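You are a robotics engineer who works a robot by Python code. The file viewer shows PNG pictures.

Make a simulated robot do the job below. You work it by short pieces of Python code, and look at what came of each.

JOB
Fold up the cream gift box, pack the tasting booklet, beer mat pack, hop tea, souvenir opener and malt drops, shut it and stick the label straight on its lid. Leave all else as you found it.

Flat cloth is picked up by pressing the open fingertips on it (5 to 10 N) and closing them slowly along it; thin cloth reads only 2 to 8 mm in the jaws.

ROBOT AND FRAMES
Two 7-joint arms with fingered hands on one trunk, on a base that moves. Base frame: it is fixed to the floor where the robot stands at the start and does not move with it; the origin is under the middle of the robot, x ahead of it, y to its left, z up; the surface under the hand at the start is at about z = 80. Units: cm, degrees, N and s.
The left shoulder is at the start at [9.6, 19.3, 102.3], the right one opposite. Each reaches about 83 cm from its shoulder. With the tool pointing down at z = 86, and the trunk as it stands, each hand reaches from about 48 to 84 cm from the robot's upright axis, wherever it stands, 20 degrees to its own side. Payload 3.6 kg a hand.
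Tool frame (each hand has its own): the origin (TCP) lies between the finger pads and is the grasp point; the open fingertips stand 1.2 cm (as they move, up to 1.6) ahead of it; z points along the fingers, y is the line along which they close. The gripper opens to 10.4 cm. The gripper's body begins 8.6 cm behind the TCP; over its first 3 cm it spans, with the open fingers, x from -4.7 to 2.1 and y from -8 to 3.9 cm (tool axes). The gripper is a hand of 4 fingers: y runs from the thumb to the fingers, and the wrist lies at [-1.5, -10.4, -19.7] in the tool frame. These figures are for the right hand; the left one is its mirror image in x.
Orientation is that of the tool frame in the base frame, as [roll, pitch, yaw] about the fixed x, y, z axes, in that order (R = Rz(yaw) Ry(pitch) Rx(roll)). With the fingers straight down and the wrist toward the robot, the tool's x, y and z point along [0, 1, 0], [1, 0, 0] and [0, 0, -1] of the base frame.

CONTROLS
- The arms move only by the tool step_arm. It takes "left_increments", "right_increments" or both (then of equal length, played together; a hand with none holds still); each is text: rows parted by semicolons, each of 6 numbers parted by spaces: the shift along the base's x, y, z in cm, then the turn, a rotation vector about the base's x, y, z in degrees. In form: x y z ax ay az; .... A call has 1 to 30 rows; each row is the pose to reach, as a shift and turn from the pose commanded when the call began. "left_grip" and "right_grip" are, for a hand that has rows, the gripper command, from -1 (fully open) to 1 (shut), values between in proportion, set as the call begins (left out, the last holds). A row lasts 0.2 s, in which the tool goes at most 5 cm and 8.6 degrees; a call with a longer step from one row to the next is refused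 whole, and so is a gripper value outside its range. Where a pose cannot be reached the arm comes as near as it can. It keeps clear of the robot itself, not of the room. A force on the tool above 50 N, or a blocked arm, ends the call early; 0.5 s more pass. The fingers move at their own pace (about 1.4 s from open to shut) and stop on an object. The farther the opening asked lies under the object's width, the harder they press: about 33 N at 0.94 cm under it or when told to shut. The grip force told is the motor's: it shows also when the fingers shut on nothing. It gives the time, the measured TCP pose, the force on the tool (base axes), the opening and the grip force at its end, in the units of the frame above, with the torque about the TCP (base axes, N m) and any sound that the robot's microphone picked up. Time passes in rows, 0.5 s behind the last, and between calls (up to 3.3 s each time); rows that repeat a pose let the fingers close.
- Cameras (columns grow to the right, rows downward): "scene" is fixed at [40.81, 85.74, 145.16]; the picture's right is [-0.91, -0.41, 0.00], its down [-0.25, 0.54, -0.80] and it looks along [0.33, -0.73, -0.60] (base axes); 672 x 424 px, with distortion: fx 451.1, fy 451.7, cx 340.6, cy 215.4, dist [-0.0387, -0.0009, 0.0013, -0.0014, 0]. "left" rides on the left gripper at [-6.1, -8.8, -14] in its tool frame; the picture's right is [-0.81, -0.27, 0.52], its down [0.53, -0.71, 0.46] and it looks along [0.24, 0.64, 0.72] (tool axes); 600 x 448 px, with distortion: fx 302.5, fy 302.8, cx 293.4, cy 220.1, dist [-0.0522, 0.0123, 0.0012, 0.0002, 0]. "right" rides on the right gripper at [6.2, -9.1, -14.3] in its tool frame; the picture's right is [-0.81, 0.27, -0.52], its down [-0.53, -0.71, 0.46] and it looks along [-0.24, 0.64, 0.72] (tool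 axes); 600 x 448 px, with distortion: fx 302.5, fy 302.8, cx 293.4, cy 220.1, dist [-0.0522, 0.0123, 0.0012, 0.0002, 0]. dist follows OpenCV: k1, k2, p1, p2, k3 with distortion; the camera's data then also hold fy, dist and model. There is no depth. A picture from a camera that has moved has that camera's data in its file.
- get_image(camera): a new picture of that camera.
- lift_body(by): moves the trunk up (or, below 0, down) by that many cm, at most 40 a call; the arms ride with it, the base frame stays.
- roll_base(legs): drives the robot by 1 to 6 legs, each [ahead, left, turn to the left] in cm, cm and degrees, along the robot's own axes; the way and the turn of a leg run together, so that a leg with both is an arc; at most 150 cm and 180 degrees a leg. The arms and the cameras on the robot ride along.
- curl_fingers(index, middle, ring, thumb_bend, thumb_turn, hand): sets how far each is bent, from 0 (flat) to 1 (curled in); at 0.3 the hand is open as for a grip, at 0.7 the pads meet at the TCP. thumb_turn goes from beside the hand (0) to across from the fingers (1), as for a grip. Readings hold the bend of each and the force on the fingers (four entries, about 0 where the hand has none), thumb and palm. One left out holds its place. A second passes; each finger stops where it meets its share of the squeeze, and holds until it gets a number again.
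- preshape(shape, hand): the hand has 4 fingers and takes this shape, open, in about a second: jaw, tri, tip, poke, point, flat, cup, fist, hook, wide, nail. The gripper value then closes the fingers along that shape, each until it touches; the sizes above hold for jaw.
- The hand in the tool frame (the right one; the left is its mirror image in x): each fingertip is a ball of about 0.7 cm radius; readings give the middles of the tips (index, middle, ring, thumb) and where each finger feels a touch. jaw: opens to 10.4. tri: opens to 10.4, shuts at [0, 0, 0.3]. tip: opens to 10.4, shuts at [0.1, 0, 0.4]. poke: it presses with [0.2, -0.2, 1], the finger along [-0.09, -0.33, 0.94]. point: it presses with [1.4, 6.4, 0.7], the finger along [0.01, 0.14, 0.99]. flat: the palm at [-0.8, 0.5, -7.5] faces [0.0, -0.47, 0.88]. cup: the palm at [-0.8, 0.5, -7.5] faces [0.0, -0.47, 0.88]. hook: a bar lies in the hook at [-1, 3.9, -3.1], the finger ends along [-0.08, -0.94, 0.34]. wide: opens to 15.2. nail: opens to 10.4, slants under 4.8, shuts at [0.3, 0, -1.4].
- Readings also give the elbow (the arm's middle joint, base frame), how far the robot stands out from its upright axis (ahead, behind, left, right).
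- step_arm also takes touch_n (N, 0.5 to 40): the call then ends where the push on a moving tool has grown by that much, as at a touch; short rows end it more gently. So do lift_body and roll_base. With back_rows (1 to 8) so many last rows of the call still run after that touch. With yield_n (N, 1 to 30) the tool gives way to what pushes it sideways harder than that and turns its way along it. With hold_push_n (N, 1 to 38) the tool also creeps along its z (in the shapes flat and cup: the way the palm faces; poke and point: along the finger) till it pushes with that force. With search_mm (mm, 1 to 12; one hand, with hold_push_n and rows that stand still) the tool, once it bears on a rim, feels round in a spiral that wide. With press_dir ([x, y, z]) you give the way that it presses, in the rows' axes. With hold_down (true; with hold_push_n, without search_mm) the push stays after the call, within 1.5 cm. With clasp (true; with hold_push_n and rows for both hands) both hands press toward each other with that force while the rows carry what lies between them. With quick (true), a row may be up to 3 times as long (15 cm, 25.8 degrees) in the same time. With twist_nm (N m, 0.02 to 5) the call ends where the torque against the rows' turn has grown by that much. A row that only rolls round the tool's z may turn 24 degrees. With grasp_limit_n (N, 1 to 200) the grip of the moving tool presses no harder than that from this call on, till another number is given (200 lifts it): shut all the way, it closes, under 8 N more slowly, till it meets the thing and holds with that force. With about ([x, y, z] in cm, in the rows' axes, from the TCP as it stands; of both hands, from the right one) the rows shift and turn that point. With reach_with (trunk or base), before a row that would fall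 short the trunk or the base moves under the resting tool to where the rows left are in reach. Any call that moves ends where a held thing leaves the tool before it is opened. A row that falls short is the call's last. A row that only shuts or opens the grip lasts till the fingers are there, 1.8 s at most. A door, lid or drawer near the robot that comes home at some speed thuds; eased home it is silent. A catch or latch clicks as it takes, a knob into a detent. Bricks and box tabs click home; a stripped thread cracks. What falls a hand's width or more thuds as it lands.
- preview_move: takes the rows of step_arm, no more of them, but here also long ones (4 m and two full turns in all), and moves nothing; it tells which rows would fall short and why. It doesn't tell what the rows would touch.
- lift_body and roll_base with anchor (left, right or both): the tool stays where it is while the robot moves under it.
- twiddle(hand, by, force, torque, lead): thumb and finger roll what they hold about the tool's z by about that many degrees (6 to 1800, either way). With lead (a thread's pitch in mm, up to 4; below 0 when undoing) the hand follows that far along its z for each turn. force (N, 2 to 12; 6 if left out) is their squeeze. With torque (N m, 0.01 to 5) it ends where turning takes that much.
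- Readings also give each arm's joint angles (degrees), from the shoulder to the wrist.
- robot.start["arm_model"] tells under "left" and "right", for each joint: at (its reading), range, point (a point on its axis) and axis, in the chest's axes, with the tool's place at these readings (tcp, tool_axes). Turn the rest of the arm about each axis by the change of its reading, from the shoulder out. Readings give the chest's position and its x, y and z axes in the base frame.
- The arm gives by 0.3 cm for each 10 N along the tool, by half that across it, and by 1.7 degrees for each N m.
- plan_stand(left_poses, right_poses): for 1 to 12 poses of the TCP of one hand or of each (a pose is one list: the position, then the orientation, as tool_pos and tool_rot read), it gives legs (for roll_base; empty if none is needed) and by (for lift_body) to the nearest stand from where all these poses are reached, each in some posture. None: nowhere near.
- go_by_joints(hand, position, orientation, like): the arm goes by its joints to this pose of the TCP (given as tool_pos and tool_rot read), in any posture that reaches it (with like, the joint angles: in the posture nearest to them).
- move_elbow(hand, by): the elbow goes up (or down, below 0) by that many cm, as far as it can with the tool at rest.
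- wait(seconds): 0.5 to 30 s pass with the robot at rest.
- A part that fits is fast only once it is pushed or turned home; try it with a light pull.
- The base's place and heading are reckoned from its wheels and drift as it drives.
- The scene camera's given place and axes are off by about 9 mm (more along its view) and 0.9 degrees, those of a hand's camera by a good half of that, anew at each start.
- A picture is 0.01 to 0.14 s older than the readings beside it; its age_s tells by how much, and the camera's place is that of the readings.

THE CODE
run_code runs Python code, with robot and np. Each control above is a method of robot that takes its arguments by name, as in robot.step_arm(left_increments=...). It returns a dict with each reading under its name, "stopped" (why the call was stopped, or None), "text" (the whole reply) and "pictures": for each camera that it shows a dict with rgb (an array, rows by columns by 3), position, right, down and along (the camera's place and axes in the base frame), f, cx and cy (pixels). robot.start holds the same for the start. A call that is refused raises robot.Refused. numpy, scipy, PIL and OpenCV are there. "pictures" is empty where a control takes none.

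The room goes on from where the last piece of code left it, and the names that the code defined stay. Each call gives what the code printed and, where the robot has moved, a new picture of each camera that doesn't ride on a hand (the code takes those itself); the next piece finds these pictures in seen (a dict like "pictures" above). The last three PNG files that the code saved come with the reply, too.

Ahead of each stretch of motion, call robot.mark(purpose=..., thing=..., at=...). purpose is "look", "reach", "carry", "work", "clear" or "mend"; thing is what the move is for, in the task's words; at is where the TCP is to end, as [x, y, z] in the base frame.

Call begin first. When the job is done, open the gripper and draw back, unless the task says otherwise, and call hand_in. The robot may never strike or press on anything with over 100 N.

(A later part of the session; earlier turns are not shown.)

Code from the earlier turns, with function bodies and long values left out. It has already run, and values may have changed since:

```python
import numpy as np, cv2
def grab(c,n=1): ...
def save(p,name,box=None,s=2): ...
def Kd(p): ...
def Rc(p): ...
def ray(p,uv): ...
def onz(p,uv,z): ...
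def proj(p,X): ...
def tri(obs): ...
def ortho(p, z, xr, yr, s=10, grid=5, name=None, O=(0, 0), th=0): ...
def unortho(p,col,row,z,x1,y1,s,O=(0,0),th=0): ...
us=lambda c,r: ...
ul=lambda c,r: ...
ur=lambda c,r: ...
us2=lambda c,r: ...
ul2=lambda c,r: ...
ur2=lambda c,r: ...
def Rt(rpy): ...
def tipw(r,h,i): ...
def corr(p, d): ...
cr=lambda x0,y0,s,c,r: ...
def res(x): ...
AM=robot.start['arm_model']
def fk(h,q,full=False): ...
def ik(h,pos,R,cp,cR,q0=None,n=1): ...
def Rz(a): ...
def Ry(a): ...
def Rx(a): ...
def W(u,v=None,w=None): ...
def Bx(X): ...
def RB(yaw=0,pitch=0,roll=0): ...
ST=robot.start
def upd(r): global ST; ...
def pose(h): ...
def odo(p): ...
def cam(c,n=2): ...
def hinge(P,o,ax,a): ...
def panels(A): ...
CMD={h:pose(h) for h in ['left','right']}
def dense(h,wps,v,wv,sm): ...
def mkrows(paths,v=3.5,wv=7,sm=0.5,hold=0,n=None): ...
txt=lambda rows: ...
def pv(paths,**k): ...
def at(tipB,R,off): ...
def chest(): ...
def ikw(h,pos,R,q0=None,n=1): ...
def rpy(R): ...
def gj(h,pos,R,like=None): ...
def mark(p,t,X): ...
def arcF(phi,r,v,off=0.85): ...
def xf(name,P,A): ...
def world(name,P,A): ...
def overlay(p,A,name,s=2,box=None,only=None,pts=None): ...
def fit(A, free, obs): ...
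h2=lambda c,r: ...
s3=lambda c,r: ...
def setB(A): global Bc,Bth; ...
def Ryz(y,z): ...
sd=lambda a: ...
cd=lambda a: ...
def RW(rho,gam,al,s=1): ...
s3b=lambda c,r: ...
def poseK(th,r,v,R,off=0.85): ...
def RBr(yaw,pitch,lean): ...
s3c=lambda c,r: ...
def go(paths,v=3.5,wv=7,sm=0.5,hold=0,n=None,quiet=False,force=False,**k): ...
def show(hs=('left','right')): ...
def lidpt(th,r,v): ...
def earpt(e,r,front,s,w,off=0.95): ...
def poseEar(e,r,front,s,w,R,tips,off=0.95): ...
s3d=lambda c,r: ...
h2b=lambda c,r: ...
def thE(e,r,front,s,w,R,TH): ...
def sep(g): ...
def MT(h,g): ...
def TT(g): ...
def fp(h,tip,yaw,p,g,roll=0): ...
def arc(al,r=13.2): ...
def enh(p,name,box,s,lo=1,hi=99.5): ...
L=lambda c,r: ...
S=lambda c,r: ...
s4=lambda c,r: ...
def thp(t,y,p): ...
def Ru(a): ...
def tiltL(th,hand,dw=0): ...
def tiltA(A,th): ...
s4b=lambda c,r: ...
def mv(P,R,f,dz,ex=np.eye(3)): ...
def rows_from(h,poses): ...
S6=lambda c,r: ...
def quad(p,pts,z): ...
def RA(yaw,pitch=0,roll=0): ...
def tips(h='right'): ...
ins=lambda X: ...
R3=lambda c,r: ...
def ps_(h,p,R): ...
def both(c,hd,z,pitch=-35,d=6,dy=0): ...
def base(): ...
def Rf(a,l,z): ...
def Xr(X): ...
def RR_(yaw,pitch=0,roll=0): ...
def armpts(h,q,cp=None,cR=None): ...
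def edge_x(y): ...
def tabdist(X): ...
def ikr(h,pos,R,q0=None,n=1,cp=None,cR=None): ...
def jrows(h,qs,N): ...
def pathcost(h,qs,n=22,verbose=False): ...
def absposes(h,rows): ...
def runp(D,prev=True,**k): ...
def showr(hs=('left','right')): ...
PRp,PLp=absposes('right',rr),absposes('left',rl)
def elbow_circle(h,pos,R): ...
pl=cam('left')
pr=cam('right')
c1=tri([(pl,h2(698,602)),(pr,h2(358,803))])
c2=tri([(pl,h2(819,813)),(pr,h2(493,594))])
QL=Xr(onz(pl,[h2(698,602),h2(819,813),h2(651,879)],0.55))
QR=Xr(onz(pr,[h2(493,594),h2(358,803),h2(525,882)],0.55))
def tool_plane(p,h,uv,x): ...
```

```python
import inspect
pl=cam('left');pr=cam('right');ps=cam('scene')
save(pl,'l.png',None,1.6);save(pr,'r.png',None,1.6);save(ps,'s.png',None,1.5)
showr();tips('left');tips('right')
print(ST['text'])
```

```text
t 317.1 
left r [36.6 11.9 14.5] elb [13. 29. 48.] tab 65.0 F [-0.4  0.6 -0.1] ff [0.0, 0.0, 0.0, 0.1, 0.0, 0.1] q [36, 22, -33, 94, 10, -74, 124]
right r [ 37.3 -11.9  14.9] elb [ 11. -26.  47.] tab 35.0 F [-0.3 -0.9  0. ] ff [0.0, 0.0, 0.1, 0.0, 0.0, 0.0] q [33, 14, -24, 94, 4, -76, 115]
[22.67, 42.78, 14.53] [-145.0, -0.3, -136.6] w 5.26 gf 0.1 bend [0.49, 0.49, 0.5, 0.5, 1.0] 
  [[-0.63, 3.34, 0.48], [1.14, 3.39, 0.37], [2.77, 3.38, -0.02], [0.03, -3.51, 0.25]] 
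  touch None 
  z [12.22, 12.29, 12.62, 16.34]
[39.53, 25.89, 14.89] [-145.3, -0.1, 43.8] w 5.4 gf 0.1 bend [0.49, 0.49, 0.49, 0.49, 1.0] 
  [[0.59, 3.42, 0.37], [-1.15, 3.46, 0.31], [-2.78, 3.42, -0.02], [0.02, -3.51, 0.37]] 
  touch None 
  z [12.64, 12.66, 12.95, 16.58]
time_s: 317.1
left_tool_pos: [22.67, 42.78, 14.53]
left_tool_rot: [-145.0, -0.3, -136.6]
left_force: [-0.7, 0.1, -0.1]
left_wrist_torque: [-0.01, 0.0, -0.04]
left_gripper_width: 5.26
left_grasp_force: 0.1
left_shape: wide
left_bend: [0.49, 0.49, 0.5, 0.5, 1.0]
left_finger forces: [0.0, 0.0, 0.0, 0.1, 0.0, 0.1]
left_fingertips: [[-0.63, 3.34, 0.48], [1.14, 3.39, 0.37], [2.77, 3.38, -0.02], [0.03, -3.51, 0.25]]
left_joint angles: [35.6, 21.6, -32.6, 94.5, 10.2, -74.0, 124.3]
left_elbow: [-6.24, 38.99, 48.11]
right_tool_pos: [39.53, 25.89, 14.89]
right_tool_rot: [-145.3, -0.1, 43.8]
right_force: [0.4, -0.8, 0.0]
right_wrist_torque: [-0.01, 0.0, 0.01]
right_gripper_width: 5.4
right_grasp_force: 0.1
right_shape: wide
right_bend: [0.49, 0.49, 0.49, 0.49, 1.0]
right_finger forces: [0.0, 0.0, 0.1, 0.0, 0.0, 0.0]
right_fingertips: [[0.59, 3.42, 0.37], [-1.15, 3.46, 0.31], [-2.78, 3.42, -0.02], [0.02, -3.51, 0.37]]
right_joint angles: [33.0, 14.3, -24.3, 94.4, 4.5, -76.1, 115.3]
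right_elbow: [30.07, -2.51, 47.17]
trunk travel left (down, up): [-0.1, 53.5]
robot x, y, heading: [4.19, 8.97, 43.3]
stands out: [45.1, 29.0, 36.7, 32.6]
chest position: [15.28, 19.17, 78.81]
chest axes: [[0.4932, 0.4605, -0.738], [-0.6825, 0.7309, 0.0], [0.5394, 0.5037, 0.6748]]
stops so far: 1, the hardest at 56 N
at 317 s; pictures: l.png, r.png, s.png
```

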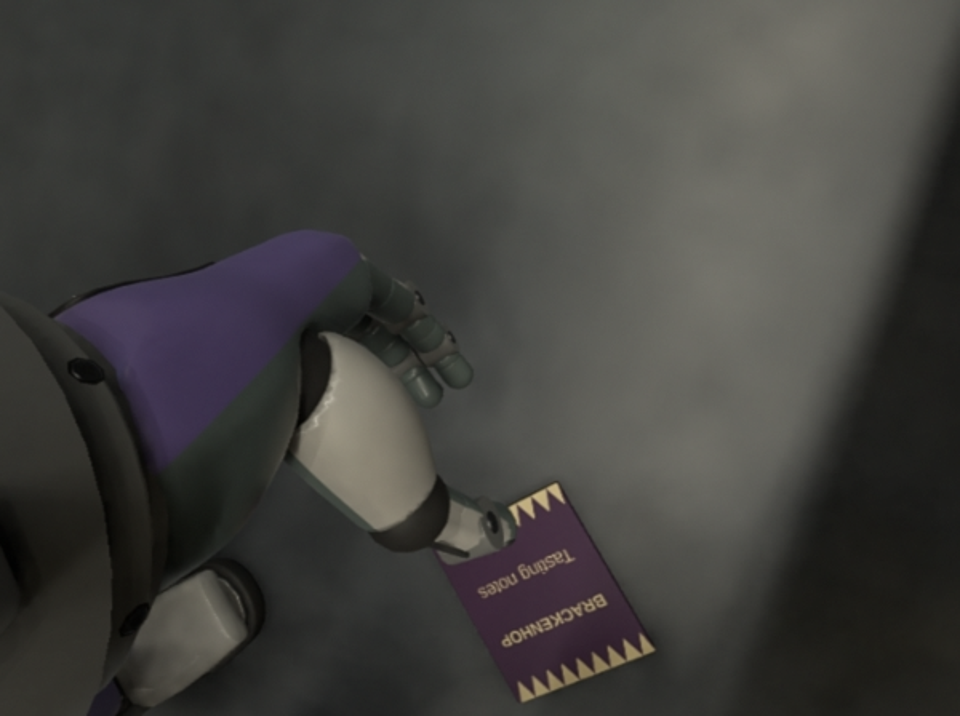

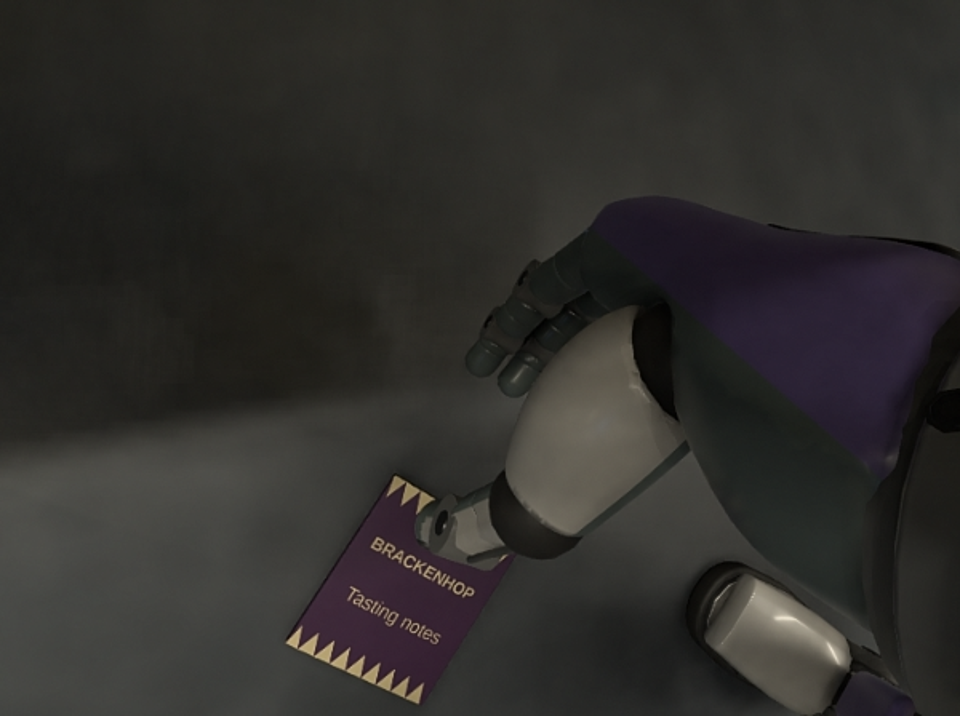

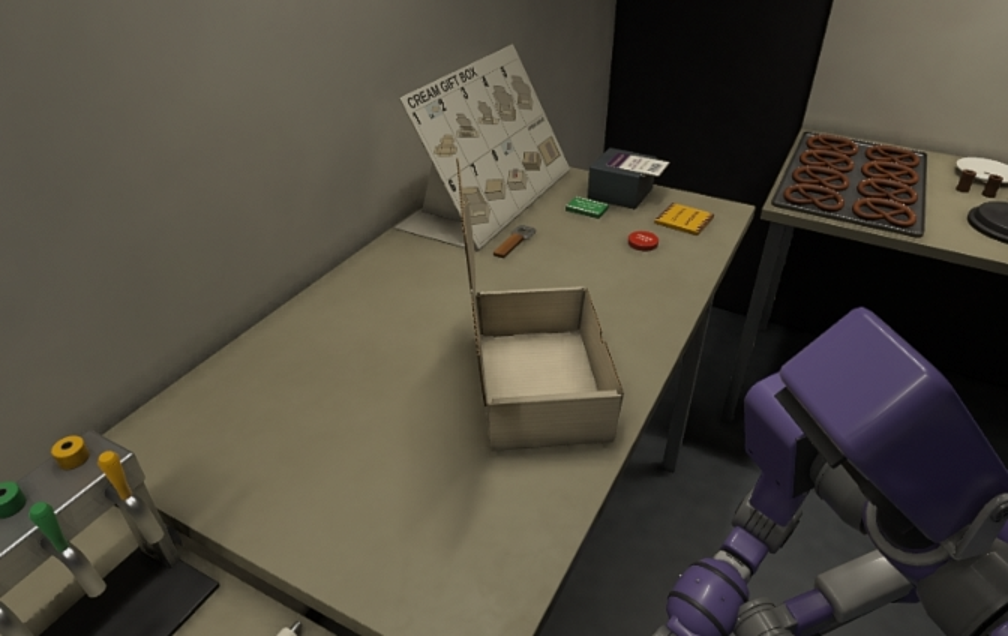

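```python
robot.mark(purpose='mend',thing='tasting booklet',at=np.round(Rf(31.2,-5,3),1).tolist())
r=upd(robot.curl_fingers(index=.38,middle=.38,ring=.38,thumb_bend=0.15,thumb_turn=0,hand='right'))
tips('right')
def tp(h,tipr,R,idx=(0,1)):
    off=np.mean([ST[h+'_fingertips'][i] for i in idx],0)
    return (Rf(*tipr)-R@off,R)
for pit in (-40,-45,-50,-55):
    P=tp('right',(30.8,-8.0,0.7),RR_(-90,pit));ikr('right',*P)
for pit in (-25,-30,-35):
    P=tp('left',(30.8,7.4,0.7),RR_(90,pit));ikr('left',*P)
for b,pit in ((15,-35),(30,-45),(45,-55),(45,-65),(45,-75)):
    P=tp('left',(30.8,-6.5+13.1*np.cos(np.radians(b)),.5+13.1*np.sin(np.radians(b))),RR_(90,pit));ikr('left',*P)
print(AM['left']['range'])
pr=cam('right');pl=cam('left');save(pr,'r.png',None,1.6)
```

```text
[39.56, 25.92, 14.88] [-145.3, -0.1, 43.8] w 10.75 gf 0.0 bend [0.38, 0.38, 0.38, 0.23, 0.79] 
  [[0.51, 4.81, 0.44], [-1.08, 4.83, 0.36], [-2.77, 4.83, 0.03], [2.99, -7.21, -0.6]] 
  touch None 
  z [11.78, 11.83, 12.1, 19.48]
right q [ 36.   5. -31.  64.   1. -50. 121.] err 0.0 mg 28 sh [ 16. -19.  77.] elb [ 12. -20.  46.] wr [30. -9. 26.]
right q [ 35.   7. -31.  64.   9. -47. 115.] err 0.0 mg 30 sh [ 16. -19.  77.] elb [ 12. -22.  46.] wr [ 30. -11.  26.]
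right q [ 36.  10. -31.  64.  20. -43. 109.] err 0.0 mg 33 sh [ 16. -19.  77.] elb [ 12. -23.  46.] wr [ 30. -14.  25.]
right q [ 37.  13. -34.  62.  32. -40. 102.] err 0.0 mg 36 sh [ 16. -19.  77.] elb [ 13. -25.  47.] wr [ 30. -16.  25.]
left q [ 40.  -2. -35.  53. -19. -56. 137.] err 0.0 mg 21 sh [16. 19. 77.] elb [15. 16. 46.] wr [30.  3. 25.]
left q [ 38.   0. -33.  57. -13. -53. 131.] err 0.0 mg 23 sh [16. 19. 77.] elb [14. 18. 46.] wr [30.  6. 25.]
left q [ 37.   3. -31.  59.  -7. -50. 125.] err 0.0 mg 26 sh [16. 19. 77.] elb [13. 19. 46.] wr [30.  8. 25.]
left q [ 33.   3. -31.  71.  -7. -58. 126.] err 0.0 mg 26 sh [16. 19. 77.] elb [11. 19. 46.] wr [30.  6. 28.]
left q [ 29.   8. -29.  82.   5. -58. 118.] err 0.0 mg 31 sh [16. 19. 77.] elb [ 9. 22. 47.] wr [30.  9. 31.]
left q [ 27.  12. -29.  88.  19. -57. 112.] err 0.0 mg 35 sh [16. 19. 77.] elb [ 8. 24. 48.] wr [30. 11. 33.]
left q [ 29.  17. -30.  84.  38. -49. 102.] err 0.0 mg 40 sh [16. 19. 77.] elb [ 9. 27. 48.] wr [30. 15. 31.]
left q [ 35.  24. -38.  77.  64. -40.  88.] err 0.0 mg 47 sh [16. 19. 77.] elb [12. 30. 48.] wr [30. 19. 28.]
[[-66.0, 170.0], [-23.0, 147.0], [-147.0, 147.0], [2.0, 144.0], [-164.0, 164.0], [-115.0, 115.0], [-172.0, 172.0]]
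at 318 s; pictures: scene, r.png
```

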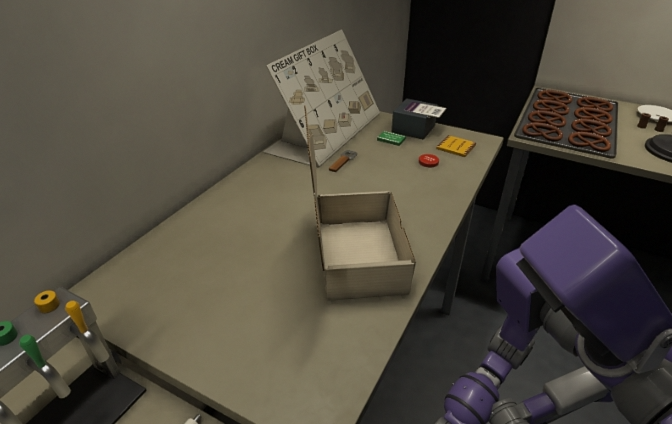

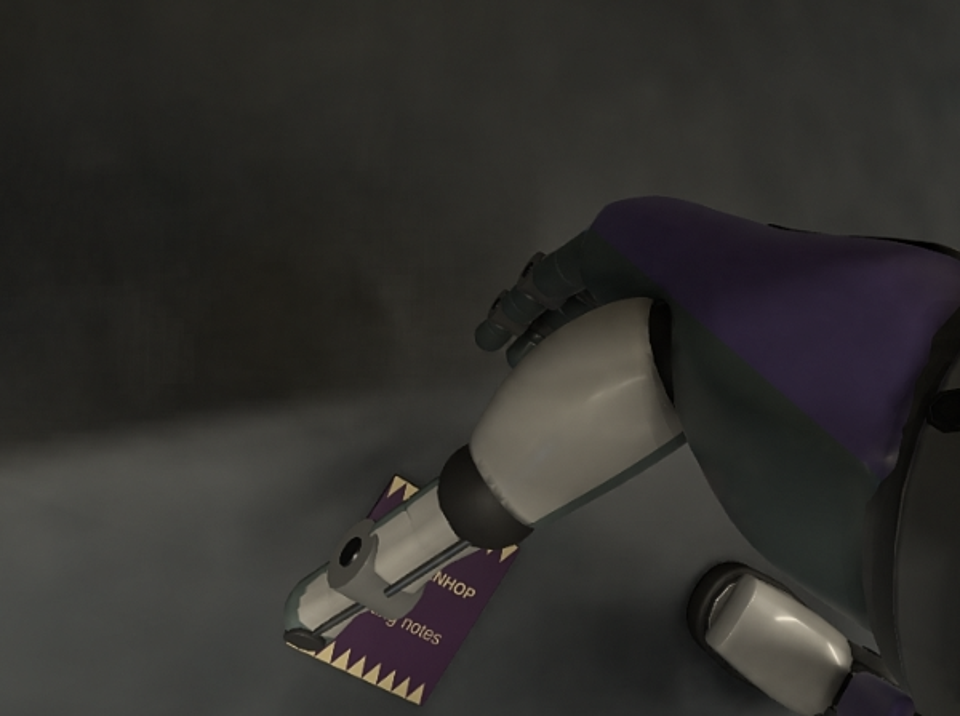

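```python
PR=tp('right',(30.8,-8.8,3.0),RR_(-90,-48));PL=tp('left',(30.8,8.2,3.0),RR_(90,-32))
robot.mark(purpose='mend',thing='tasting booklet',at=np.round(PL[0],1).tolist())
go({'left':[PL],'right':[PR]},v=3,quiet=True)
showr();tips('left');tips('right')
pl2=cam('left');pr2=cam('right');enh(pl2,'l.png',(0,0,600,448),1.6);enh(pr2,'r.png',(0,0,600,448),1.6)
```

```text
Traceback (most recent call last):
  File "code152", line 3, in <module>
    go({'left':[PL],'right':[PR]},v=3,quiet=True)
    ~~^^^^^^^^^^^^^^^^^^^^^^^^^^^^^^^^^^^^^^^^^^^
  File "code45", line 6, in go
    if 'fall short' in t: raise RuntimeError(t[:600])
                          ^^^^^^^^^^^^^^^^^^^^^^^^^^^
RuntimeError: left hand would fall short: row 6 (row 6: the arm would meet the robot's body; short by 0.9 cm and 0.0 degrees; no clear posture reaches the last pose from here; it does with the base -7.1 cm ahead and -7.1 to the left; it does with the tool turned by [-11.0, -10.0, 0.0] degrees about the base axes; with reach_with the robot looks for a place from which the rows are in reach)
left fingertips at the last pose, as now bent (base frame): [[21.6, 36.7, 2.9], [20.3, 35.6, 2.9], [19.0, 34.6, 3.3], [25.1, 32.1, 6.7]]
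right fingertips at the last pose, as now bent (base frame): [[33.3, 24.2, 3.0], [32
at 318 s; pictures: scene
```

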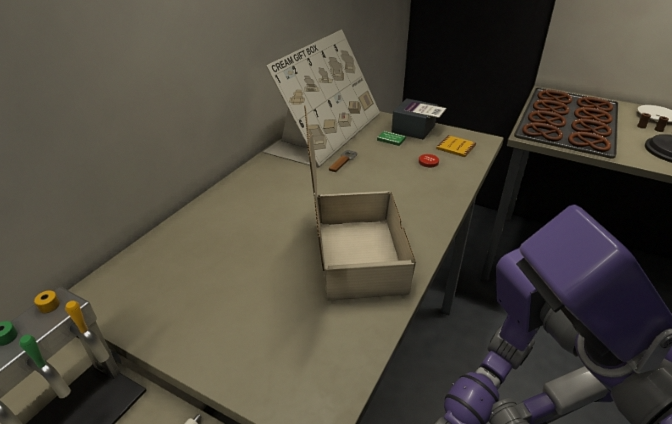

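```python
def pvs(D,**k):
    rows=mkrows(D,**k);t=robot.preview_move(**{h+'_increments':txt(x) for h,x in rows.items()})['text']
    return ' | '.join(l[:170] for l in t.split('\n') if 'short' in l) or 'ok'
for a in (30.8,31.5,32.2):
  for pit in (-30,-35,-40,-45):
    P=[tp('left',(a+1.5,8.5,4),RR_(90,pit)),tp('left',(a,6.6,0.6),RR_(90,pit))]
    print(a,pit,pvs({'left':P})[:110])
for a in (30.8,31.5):
  for pit in (-40,-48):
    P=[tp('right',(a+1.5,-8.5,4),RR_(-90,pit)),tp('right',(a,-7.0,0.6),RR_(-90,pit))]
    print('R',a,pit,pvs({'right':P})[:110])
```

```text
30.8 -30 left hand would fall short: row 5, 6 (row 5: the arm would meet the robot's body; short by 1.7 cm and 0.0 degr
30.8 -35 left hand would fall short: row 6 (row 6: the arm would meet the robot's body; short by 0.7 cm and 0.0 degrees
30.8 -40 ok
30.8 -45 ok
31.5 -30 left hand would fall short: row 5, 6 (row 5: the arm would meet the robot's body; short by 1.0 cm and 0.0 degr
31.5 -35 ok
31.5 -40 ok
31.5 -45 ok
32.2 -30 left hand would fall short: row 6 (row 6: the arm would meet the robot's body; short by 0.6 cm and 0.0 degrees
32.2 -35 ok
32.2 -40 ok
32.2 -45 ok
R 30.8 -40 ok
R 30.8 -48 ok
R 31.5 -40 ok
R 31.5 -48 ok
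at 318 s; pictures: scene
```

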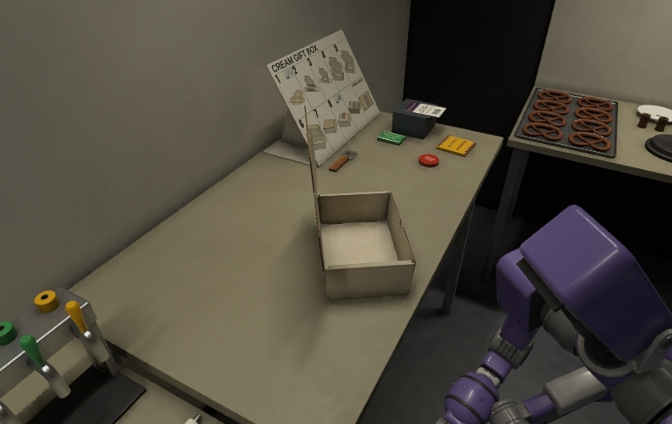

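```python
a0=31.7
def arc(b,pit,rad=13.0,a=a0,piv=-6.5): return tp('left',(a,piv+rad*np.cos(np.radians(b))+.3*np.sin(np.radians(b))*0,.6+rad*np.sin(np.radians(b))),RR_(90,pit))
P=[tp('left',(a0+1,8.5,4),RR_(90,-40)),arc(0,-40),arc(10,-43),arc(20,-47),arc(30,-52),arc(40,-58),arc(45,-62)]
Q=[tp('right',(a0+1,-8.5,4),RR_(-90,-48)),tp('right',(a0,-7.1,.7),RR_(-90,-48),),tp('right',(a0,-7.1,.7),RR_(-90,-48),)]
print(pvs({'left':P}))
PR=tp('right',(a0,-8.6,2.6),RR_(-90,-48));PL=tp('left',(a0,8.0,2.6),RR_(90,-40))
robot.mark(purpose='mend',thing='tasting booklet',at=np.round(PL[0],1).tolist())
go({'left':[PL],'right':[PR]},v=3,quiet=True)
showr();tips('left');tips('right')
pl2=cam('left');pr2=cam('right');enh(pl2,'l.png',(0,0,600,448),1.6);enh(pr2,'r.png',(0,0,600,448),1.6)
```

```text
ok
t 321.1 
left r [31.9  5.6  5.1] elb [19. 28. 47.] tab 61.0 F [ 0.1 -0.2  0.4] ff [0.0, 0.1, 0.1, 0.0, 0.1, 0.0] q [51, 21, -68, 68, 17, -48, 148]
right r [32.  -5.6  6.4] elb [ 15. -28.  47.] tab 33.0 F [ 0.2 -0.5 -0.4] ff [0.0, 0.1, 0.1, 0.0, 0.0, 0.2] q [41, 19, -47, 70, 21, -45, 126]
[23.57, 34.96, 5.11] [-140.0, -0.2, -136.7] w 5.26 gf 0.0 bend [0.49, 0.49, 0.5, 0.5, 1.0] 
  [[-0.63, 3.34, 0.48], [1.14, 3.39, 0.37], [2.77, 3.38, -0.02], [0.03, -3.51, 0.25]] 
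  touch None 
  z [2.59, 2.65, 2.96, 7.17]
[31.37, 26.86, 6.39] [-131.7, -0.1, 42.7] w 13.18 gf 0.1 bend [0.38, 0.38, 0.38, 0.18, 0.3] 
  [[0.51, 4.81, 0.44], [-1.08, 4.83, 0.36], [-2.77, 4.83, 0.03], [9.27, -5.78, -4.9]] 
  touch None 
  z [2.51, 2.54, 2.76, 13.98]
at 321 s; pictures: scene, l.png, r.png
```

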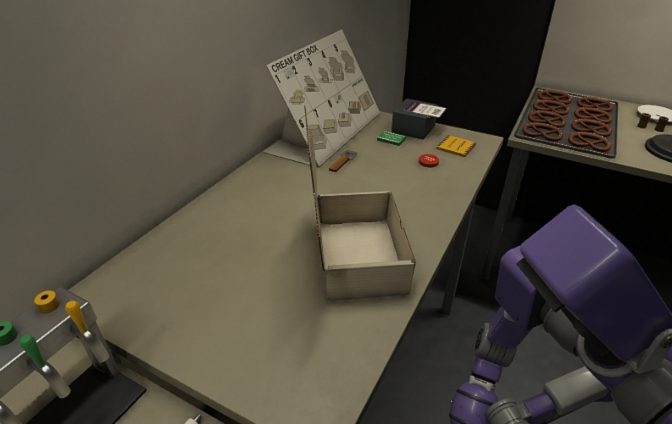

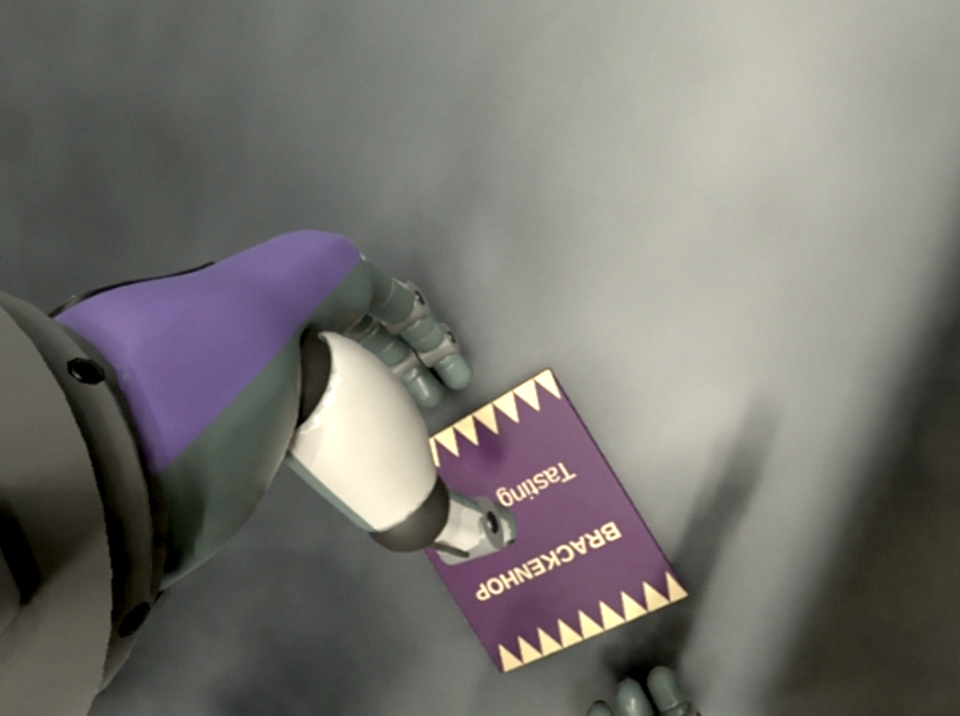

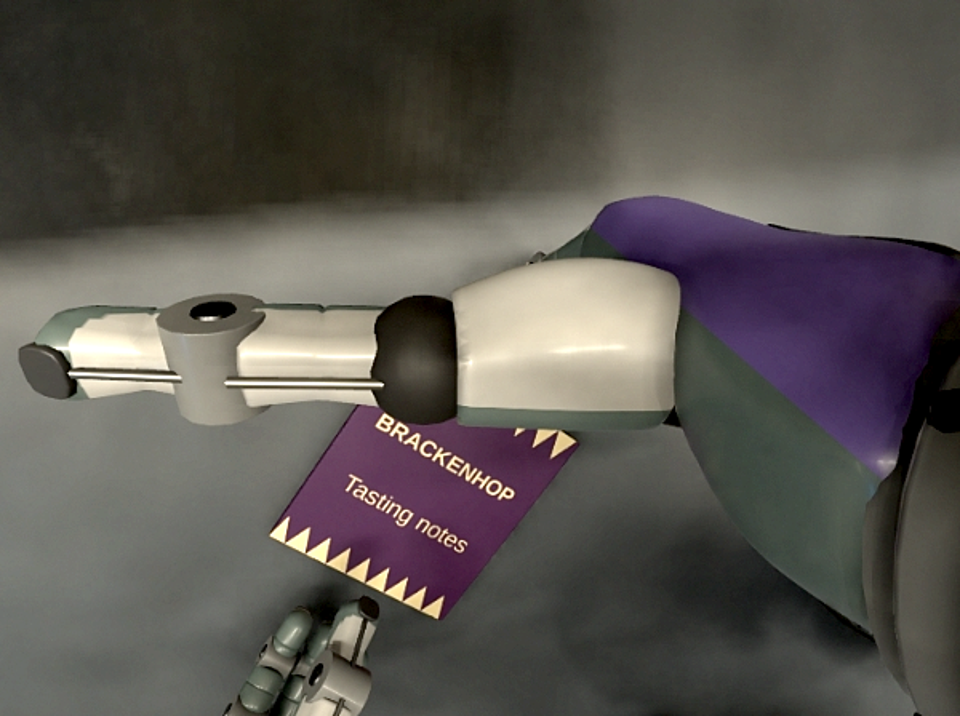

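```python
s=1.6
Lc={'FL':(551/s,368/s),'FR':(690/s,594/s),'NR':(504/s,672/s)};Rc={'FL':(270/s,536/s),'NL':(442/s,619/s),'NR':(579/s,439/s)}
for k in ('FL','NR'):
    print(k,tri([(pl2,Lc[k]),(pr2,Rc[k])]))
    X=tri([(pl2,Lc[k]),(pr2,Rc[k])]);X=X[0] if isinstance(X,tuple) else X;print(Xr(X).round(2))
for z in (0,0.5):
    print(z,{k:Xr(onz(pl2,v,z)).round(1).tolist() for k,v in Lc.items()},{k:Xr(onz(pr2,v,z)).round(1).tolist() for k,v in Rc.items()})
for h in ('left','right'):
    for i in range(4):
        X=tipw(ST,h,i);print(h,i,Xr(X).round(2),(np.array(proj(pl2,X))*s).round(0),(np.array(proj(pr2,X))*s).round(0))
enh(pr2,'r.png',(130,340,290,448),6);enh(pl2,'l.png',(220,150,380,290),6)
```

```text
Traceback (most recent call last):
  File "code155", line 4, in <module>
    print(k,tri([(pl2,Lc[k]),(pr2,Rc[k])]))
            ~~~^^^^^^^^^^^^^^^^^^^^^^^^^^^
  File "code2", line 28, in tri
    v=ray(p,uv)[0];M=np.eye(3)-np.outer(v,v);A+=M;b+=M@p['position']
      ~~~^^^^^^
  File "code2", line 17, in ray
    v=np.c_[x,np.ones(len(x))]@Rc(p)
                               ~~^^^
TypeError: 'dict' object is not callable
at 321 s; pictures: none, as the robot has not moved
```

```python
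import linecache
Rcn=Rc
def Rc(p): return np.array([p['right'],p['down'],p['along']],float)
for k in ('FL','NR'):
    X,e=tri([(pl2,Lc[k]),(pr2,Rcn[k])]);print(k,Xr(X).round(2),e)
for z in (0,0.5):
    print(z,{k:Xr(onz(pl2,v,z)[0]).round(1).tolist() for k,v in Lc.items()},{k:Xr(onz(pr2,v,z)[0]).round(1).tolist() for k,v in Rcn.items()})
for h in ('left','right'):
    for i in range(4):
        X=tipw(ST,h,i);print(h,i,Xr(X).round(2),(proj(pl2,X)[0]*1.6).round(0),(proj(pr2,X)[0]*1.6).round(0))
enh(pr2,'r.png',(130,340,290,448),6);enh(pl2,'l.png',(220,150,380,290),6)
```

```text
FL [35.61  5.99  0.08] [array([ 0.8, -0.5]), array([0.8, 0.5])]
NR [24.9  -6.51 -0.1 ] [array([ 1.6, -1.3]), array([1.7, 1.3])]
0 {'FL': [35.5, 6.0, 0.0], 'FR': [35.3, -6.7, 0.0], 'NR': [24.8, -6.5, 0.0]} {'FL': [35.7, 6.0, 0.0], 'NL': [25.3, 6.1, 0.0], 'NR': [25.1, -6.5, 0.0]}
0.5 {'FL': [35.6, 6.0, 0.5], 'FR': [35.4, -6.3, 0.5], 'NR': [25.1, -6.2, 0.5]} {'FL': [35.7, 5.7, 0.5], 'NL': [25.5, 5.7, 0.5], 'NR': [25.4, -6.6, 0.5]}
left 0 [32.54  7.88  2.59] [466. 375.] [297. 627.]
left 1 [30.77  7.99  2.65] [432. 394.] [328. 644.]
left 2 [29.14  8.23  2.96] [398. 409.] [355. 666.]
left 3 [31.9   2.78  7.17] [500. 528.] [355. 629.]
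right 0 [32.53 -8.49  2.51] [666. 687.] [494. 342.]
right 1 [30.94 -8.55  2.54] [634. 702.] [524. 361.]
right 2 [29.25 -8.78  2.76] [604. 723.] [559. 378.]
right 3 [41.3  -5.52 13.98] [1193.  906.] [ 84. 353.]
at 321 s; pictures: r.png, l.png
```

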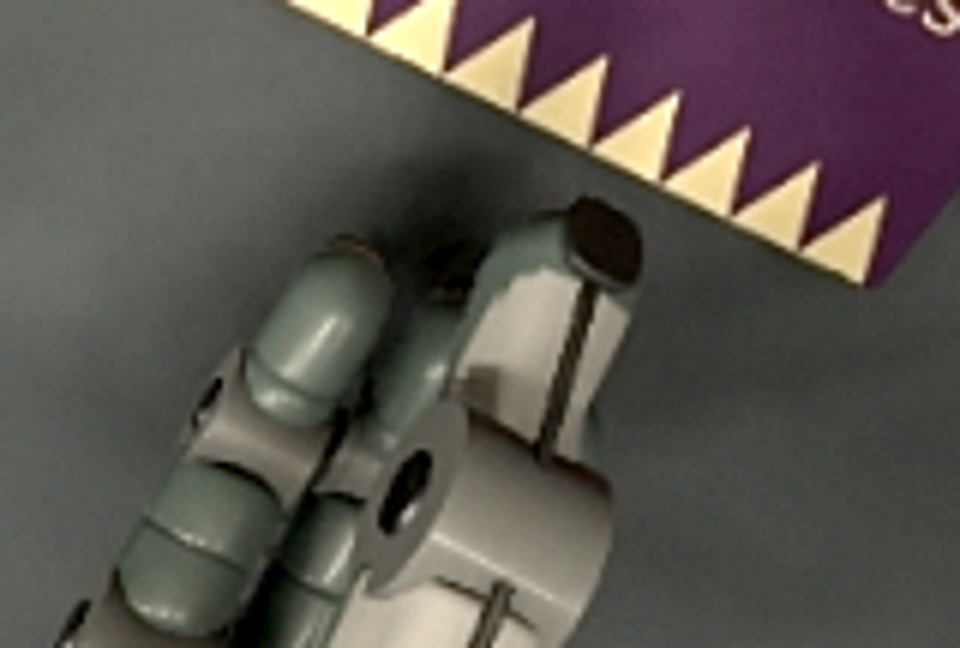

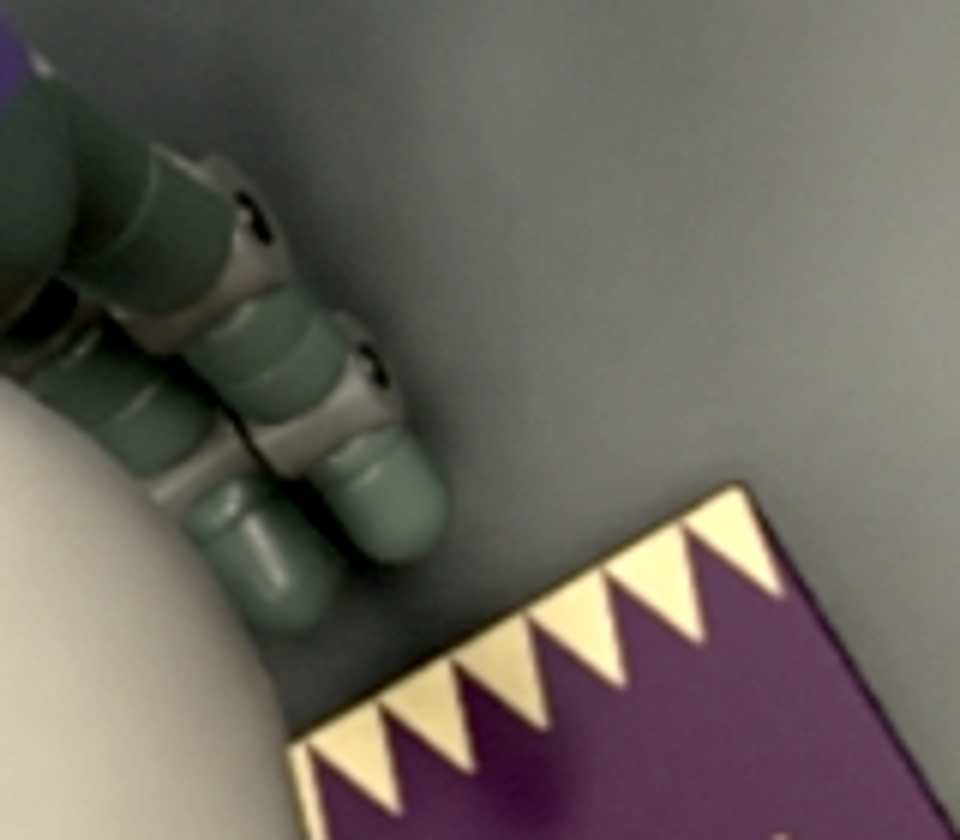

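```python
PR=tp('right',(a0,-8.0,1.1),RR_(-90,-48));PL=tp('left',(a0,7.4,1.1),RR_(90,-40))
go({'left':[PL],'right':[PR]},n=6,sm=0,hold=5,quiet=True,hold_push_n=2.5,press_dir=[0,0,-1])
showr();tips('left');tips('right')
def tr(h): return [Xr(tipw(ST,h,i)).round(2).tolist() for i in range(4)]
print(tr('left'),tr('right'));print([l for l in ST['text'].split('\n') if 'touch' in l or 'push' in l])
pl2=cam('left');pr2=cam('right');enh(pr2,'r.png',(100,250,400,448),3.5);enh(pl2,'l.png',(220,150,470,448),3.5)
```

```text
left off by 0.44 0.4
right off by 0.24 0.5
t 323.5 
left r [31.9  5.1  3.2] elb [20. 26. 47.] tab 59.0 F [-1.4  1.1  1.8] ff [0.6, 1.0, 0.1, 0.0, 0.0, 0.0] q [52, 17, -68, 59, 17, -44, 147]
right r [32.  -5.   4.7] elb [ 15. -26.  47.] tab 34.0 F [-1.2 -0.2  2.8] ff [2.4, 0.0, 0.0, 0.0, 0.0, 0.0] q [43, 16, -48, 64, 21, -42, 125]
[23.92, 34.53, 3.16] [-140.2, -0.3, -136.7] w 5.22 gf 0.0 bend [0.5, 0.5, 0.5, 0.5, 1.0] 
  [[-0.61, 3.25, 0.33], [1.11, 3.32, 0.36], [2.77, 3.38, -0.02], [0.03, -3.51, 0.25]] 
  touch [[-1.06, 3.49, 1.19], [0.73, 4.04, 0.78], None, None] 
  z [0.82, 0.76, 1.03, 5.21]
[30.87, 27.27, 4.73] [-131.9, -0.1, 42.8] w 14.75 gf 1.4 bend [0.38, 0.38, 0.38, 0.2, 0.01] 
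  [[0.63, 4.86, 0.38], [-1.08, 4.83, 0.36], [-2.77, 4.83, 0.03], [10.83, -3.83, -8.62]] 
  touch [[0.9, 5.26, 1.09], None, None, None] 
  z [0.86, 0.89, 1.11, 13.36]
[[32.48, 7.36, 0.82], [30.76, 7.4, 0.76], [29.1, 7.69, 1.03], [31.86, 2.22, 5.21]] [[32.57, -7.94, 0.86], [30.86, -7.92, 0.89], [29.17, -8.15, 1.11], [42.74, -8.92, 13.36]]
['left_touch: [[-1.06, 3.49, 1.19], [0.73, 4.04, 0.78], -, -]', 'right_touch: [[0.9, 5.26, 1.09], -, -, -]']
at 324 s; pictures: scene, r.png, l.png
```

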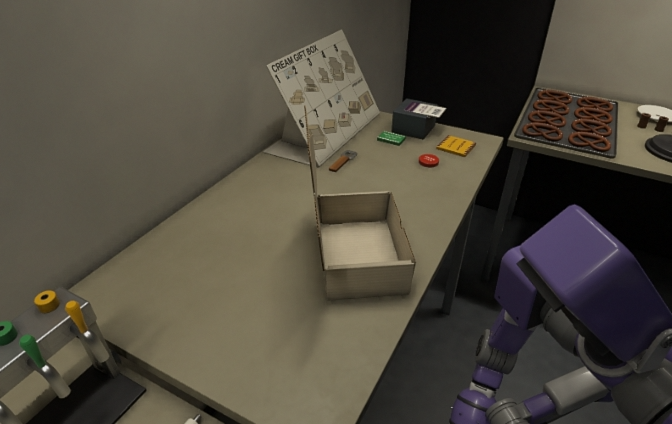

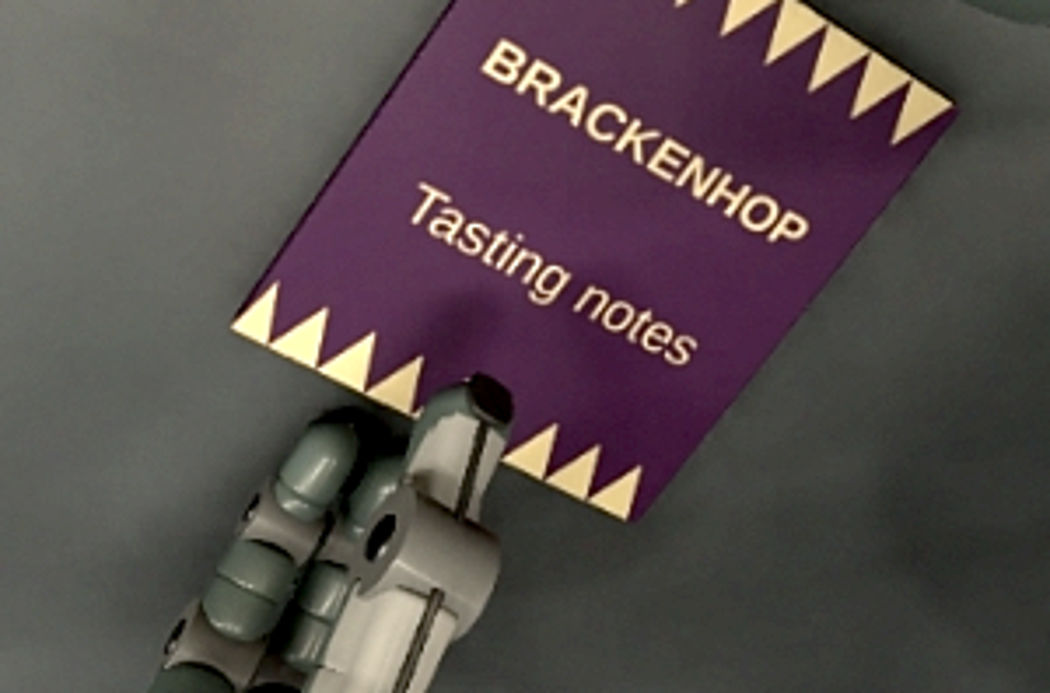

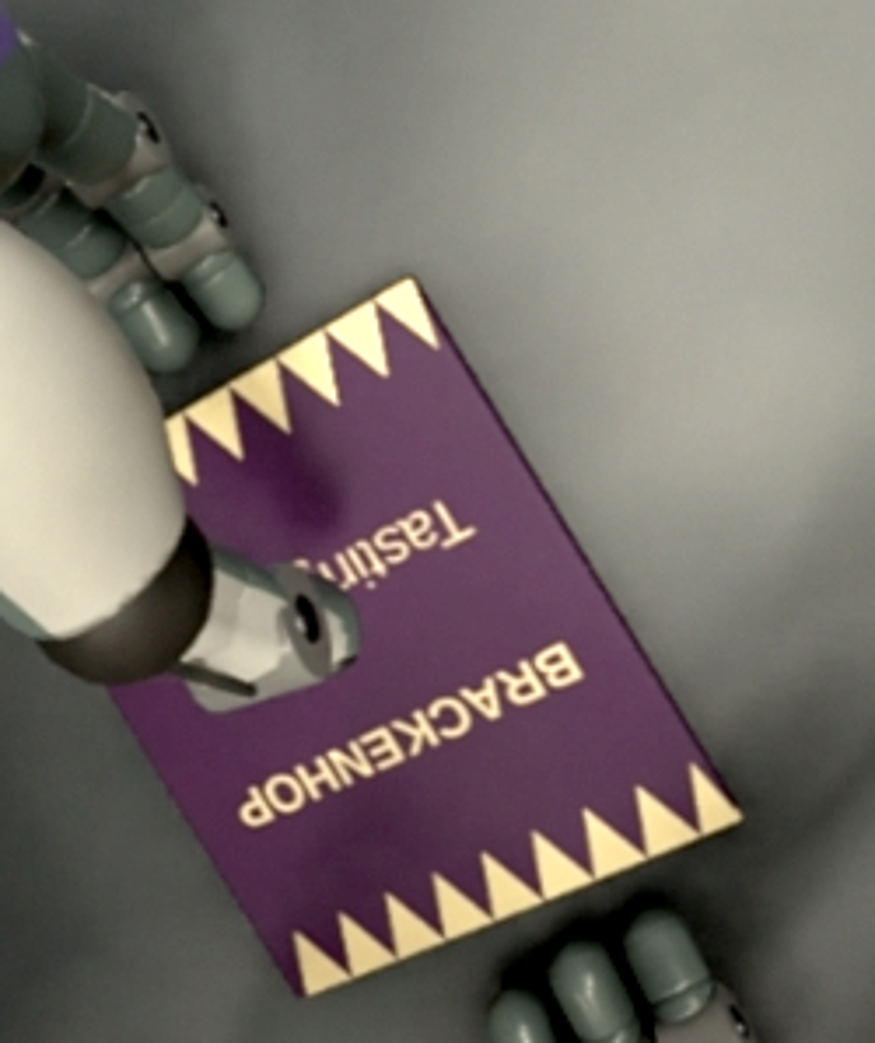

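```python
lat=Rz(base()[1])@np.array([0,1.,0]);up=np.array([0,0,1.])
PR=(CMD['right'][0]+lat*0.9-up*0.03,RR_(-90,-48));PL=(CMD['left'][0]-lat*1.3-up*0.0,RR_(90,-40))
go({'left':[PL],'right':[PR]},n=5,sm=0,quiet=True)
def rep():
    showr();print(tr('left'),tr('right'))
    for h in ('left','right'):
        t=ST.get(h+'_touch')
        if t: print(h,'touch',[None if x is None else Xr(np.array(ST[h+'_tool_pos'])+Rt(ST[h+'_tool_rot'])@np.array(x)).round(2).tolist() for x in t],'bend',ST[h+'_bend'])
rep()
pl2=cam('left');pr2=cam('right');enh(pr2,'r.png',(100,250,400,448),3.5);enh(pl2,'l.png',(220,150,470,448),3.5)
```

```text
t 324.6 stopped in row 2 (right hand): the arm was blocked (arm near the robot's body); the commanded pose is now the measured one ["stopped in row 2 (right hand): the arm was blocked (arm near the robot's body); the commanded pose is now the measured one"]
left B [-30.51  35.76 -76.53] F [0.1 1.1 2.7] w 5.22 ff [2.9, 0.0, 0.0, 0.0, 0.1, 0.1] q [55, 18, -74, 59, 19, -43, 151]
   tips [[-30.6, 38.1, -79.0], [-32.3, 37.7, -79.1], [-33.9, 37.4, -78.7], [-29.7, 33.0, -74.5]]
right B [-27.48  25.95 -75.06] F [0.  0.5 1.3] w 14.74 ff [1.0, 0.0, 0.0, 0.0, 0.0, 0.0] q [43, 16, -48, 64, 22, -42, 124]
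   tips [[-26.0, 23.2, -79.0], [-27.7, 22.8, -78.9], [-29.2, 22.1, -78.7], [-16.0, 25.4, -66.4]]
Traceback (most recent call last):
  File "code159", line 3, in <module>
    go({'left':[PL],'right':[PR]},n=5,sm=0,quiet=True)
    ~~^^^^^^^^^^^^^^^^^^^^^^^^^^^^^^^^^^^^^^^^^^^^^^^^
  File "code45", line 10, in go
    raise RuntimeError('stopped: '+r['stopped'])
RuntimeError: stopped: stopped in row 2 (right hand): the arm was blocked (arm near the robot's body); the commanded pose is now the measured one
at 325 s; pictures: scene
```

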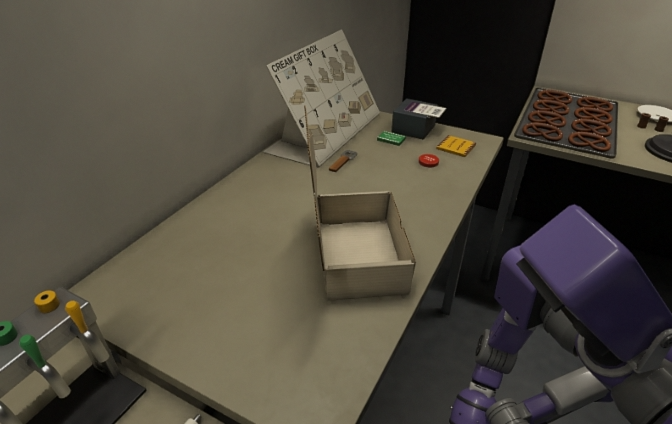

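```python
def rep():
    showr();print(tr('left'),tr('right'))
    for h in ('left','right'):
        t=ST.get(h+'_touch')
        if t: print(h,'touch',[None if x is None else Xr(np.array(ST[h+'_tool_pos'])+Rt(ST[h+'_tool_rot'])@np.array(x)).round(2).tolist() for x in t],'bend',ST[h+'_bend'])
rep()
ah=Rz(base()[1])@np.array([1.,0,0])
for h,sg in (('left',-1),('right',1)):
    for d in (0.5,1,2,3,5):
        print(h,d,pvs({h:[(CMD[h][0]+sg*lat*d,CMD[h][1])]})[:200])
print(robot.preview_move(right_increments=txt(mkrows({'right':[(CMD['right'][0]+lat*6,CMD['right'][1])]},v=1)['right']))['text'])
print(robot.preview_move(left_increments=txt(mkrows({'left':[(CMD['left'][0]-lat*6,CMD['left'][1])]},v=1)['left']))['text'])
pl2=cam('left');pr2=cam('right');enh(pr2,'r.png',(0,0,600,448),1.6);enh(pl2,'l.png',(0,0,600,448),1.6)
```

```text
t 324.6 ["stopped in row 2 (right hand): the arm was blocked (arm near the robot's body); the commanded pose is now the measured one"]
left r [32.   5.3  3.3] elb [21. 26. 47.] tab 59.0 F [0.4 1.  2.7] ff [2.9, 0.0, 0.0, 0.0, 0.1, 0.1] q [55, 18, -74, 59, 19, -43, 151]
right r [32.  -5.   4.7] elb [ 15. -26.  47.] tab 34.0 F [0.2 0.5 1.3] ff [1.0, 0.0, 0.0, 0.0, 0.0, 0.0] q [43, 16, -48, 64, 22, -42, 124]
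[[32.59, 7.49, 0.82], [30.92, 7.64, 0.75], [29.26, 7.88, 1.13], [32.0, 2.41, 5.32]] [[32.63, -8.09, 0.84], [30.9, -7.94, 0.9], [29.21, -8.17, 1.11], [42.78, -8.97, 13.36]]
left touch [[33.05, 7.15, 0.12], None, None, None] bend [0.5, 0.49, 0.5, 0.5, 1.0]
right touch [[33.01, -7.85, 0.03], None, None, None] bend [0.38, 0.38, 0.38, 0.19, 0.01]
left 0.5 ok
left 1 ok
left 2 ok
left 3 ok
left 5 left hand would fall short: row 2 (row 2: the arm would meet the robot's body; short by 1.1 cm and 0.0 degrees; no clear posture reaches the last pose from here; it does 
right 0.5 ok
right 1 ok
right 2 ok
right 3 ok
right 5 ok
every row is in reach
right fingertips at the last pose, as now bent (base frame): [[29.5, 29.7, 0.8], [28.1, 28.6, 0.8], [27.1, 27.2, 1.0], [37.4, 36.1, 13.4]]
left hand would fall short: row 6, 7, 8 (row 6: the arm would meet the robot's body; short by 0.9 cm and 0.0 degrees; no clear posture reaches the last pose from here; it does with the base 0.0 cm ahead and -10.0 to the left; with reach_with the robot looks for a place from which the rows are in reach)
left fingertips at the last pose, as now bent (base frame): [[26.8, 32.3, 0.6], [25.5, 31.2, 0.6], [24.1, 30.3, 1.0], [29.9, 28.1, 5.1]]
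at 325 s; pictures: scene, r.png, l.png
```

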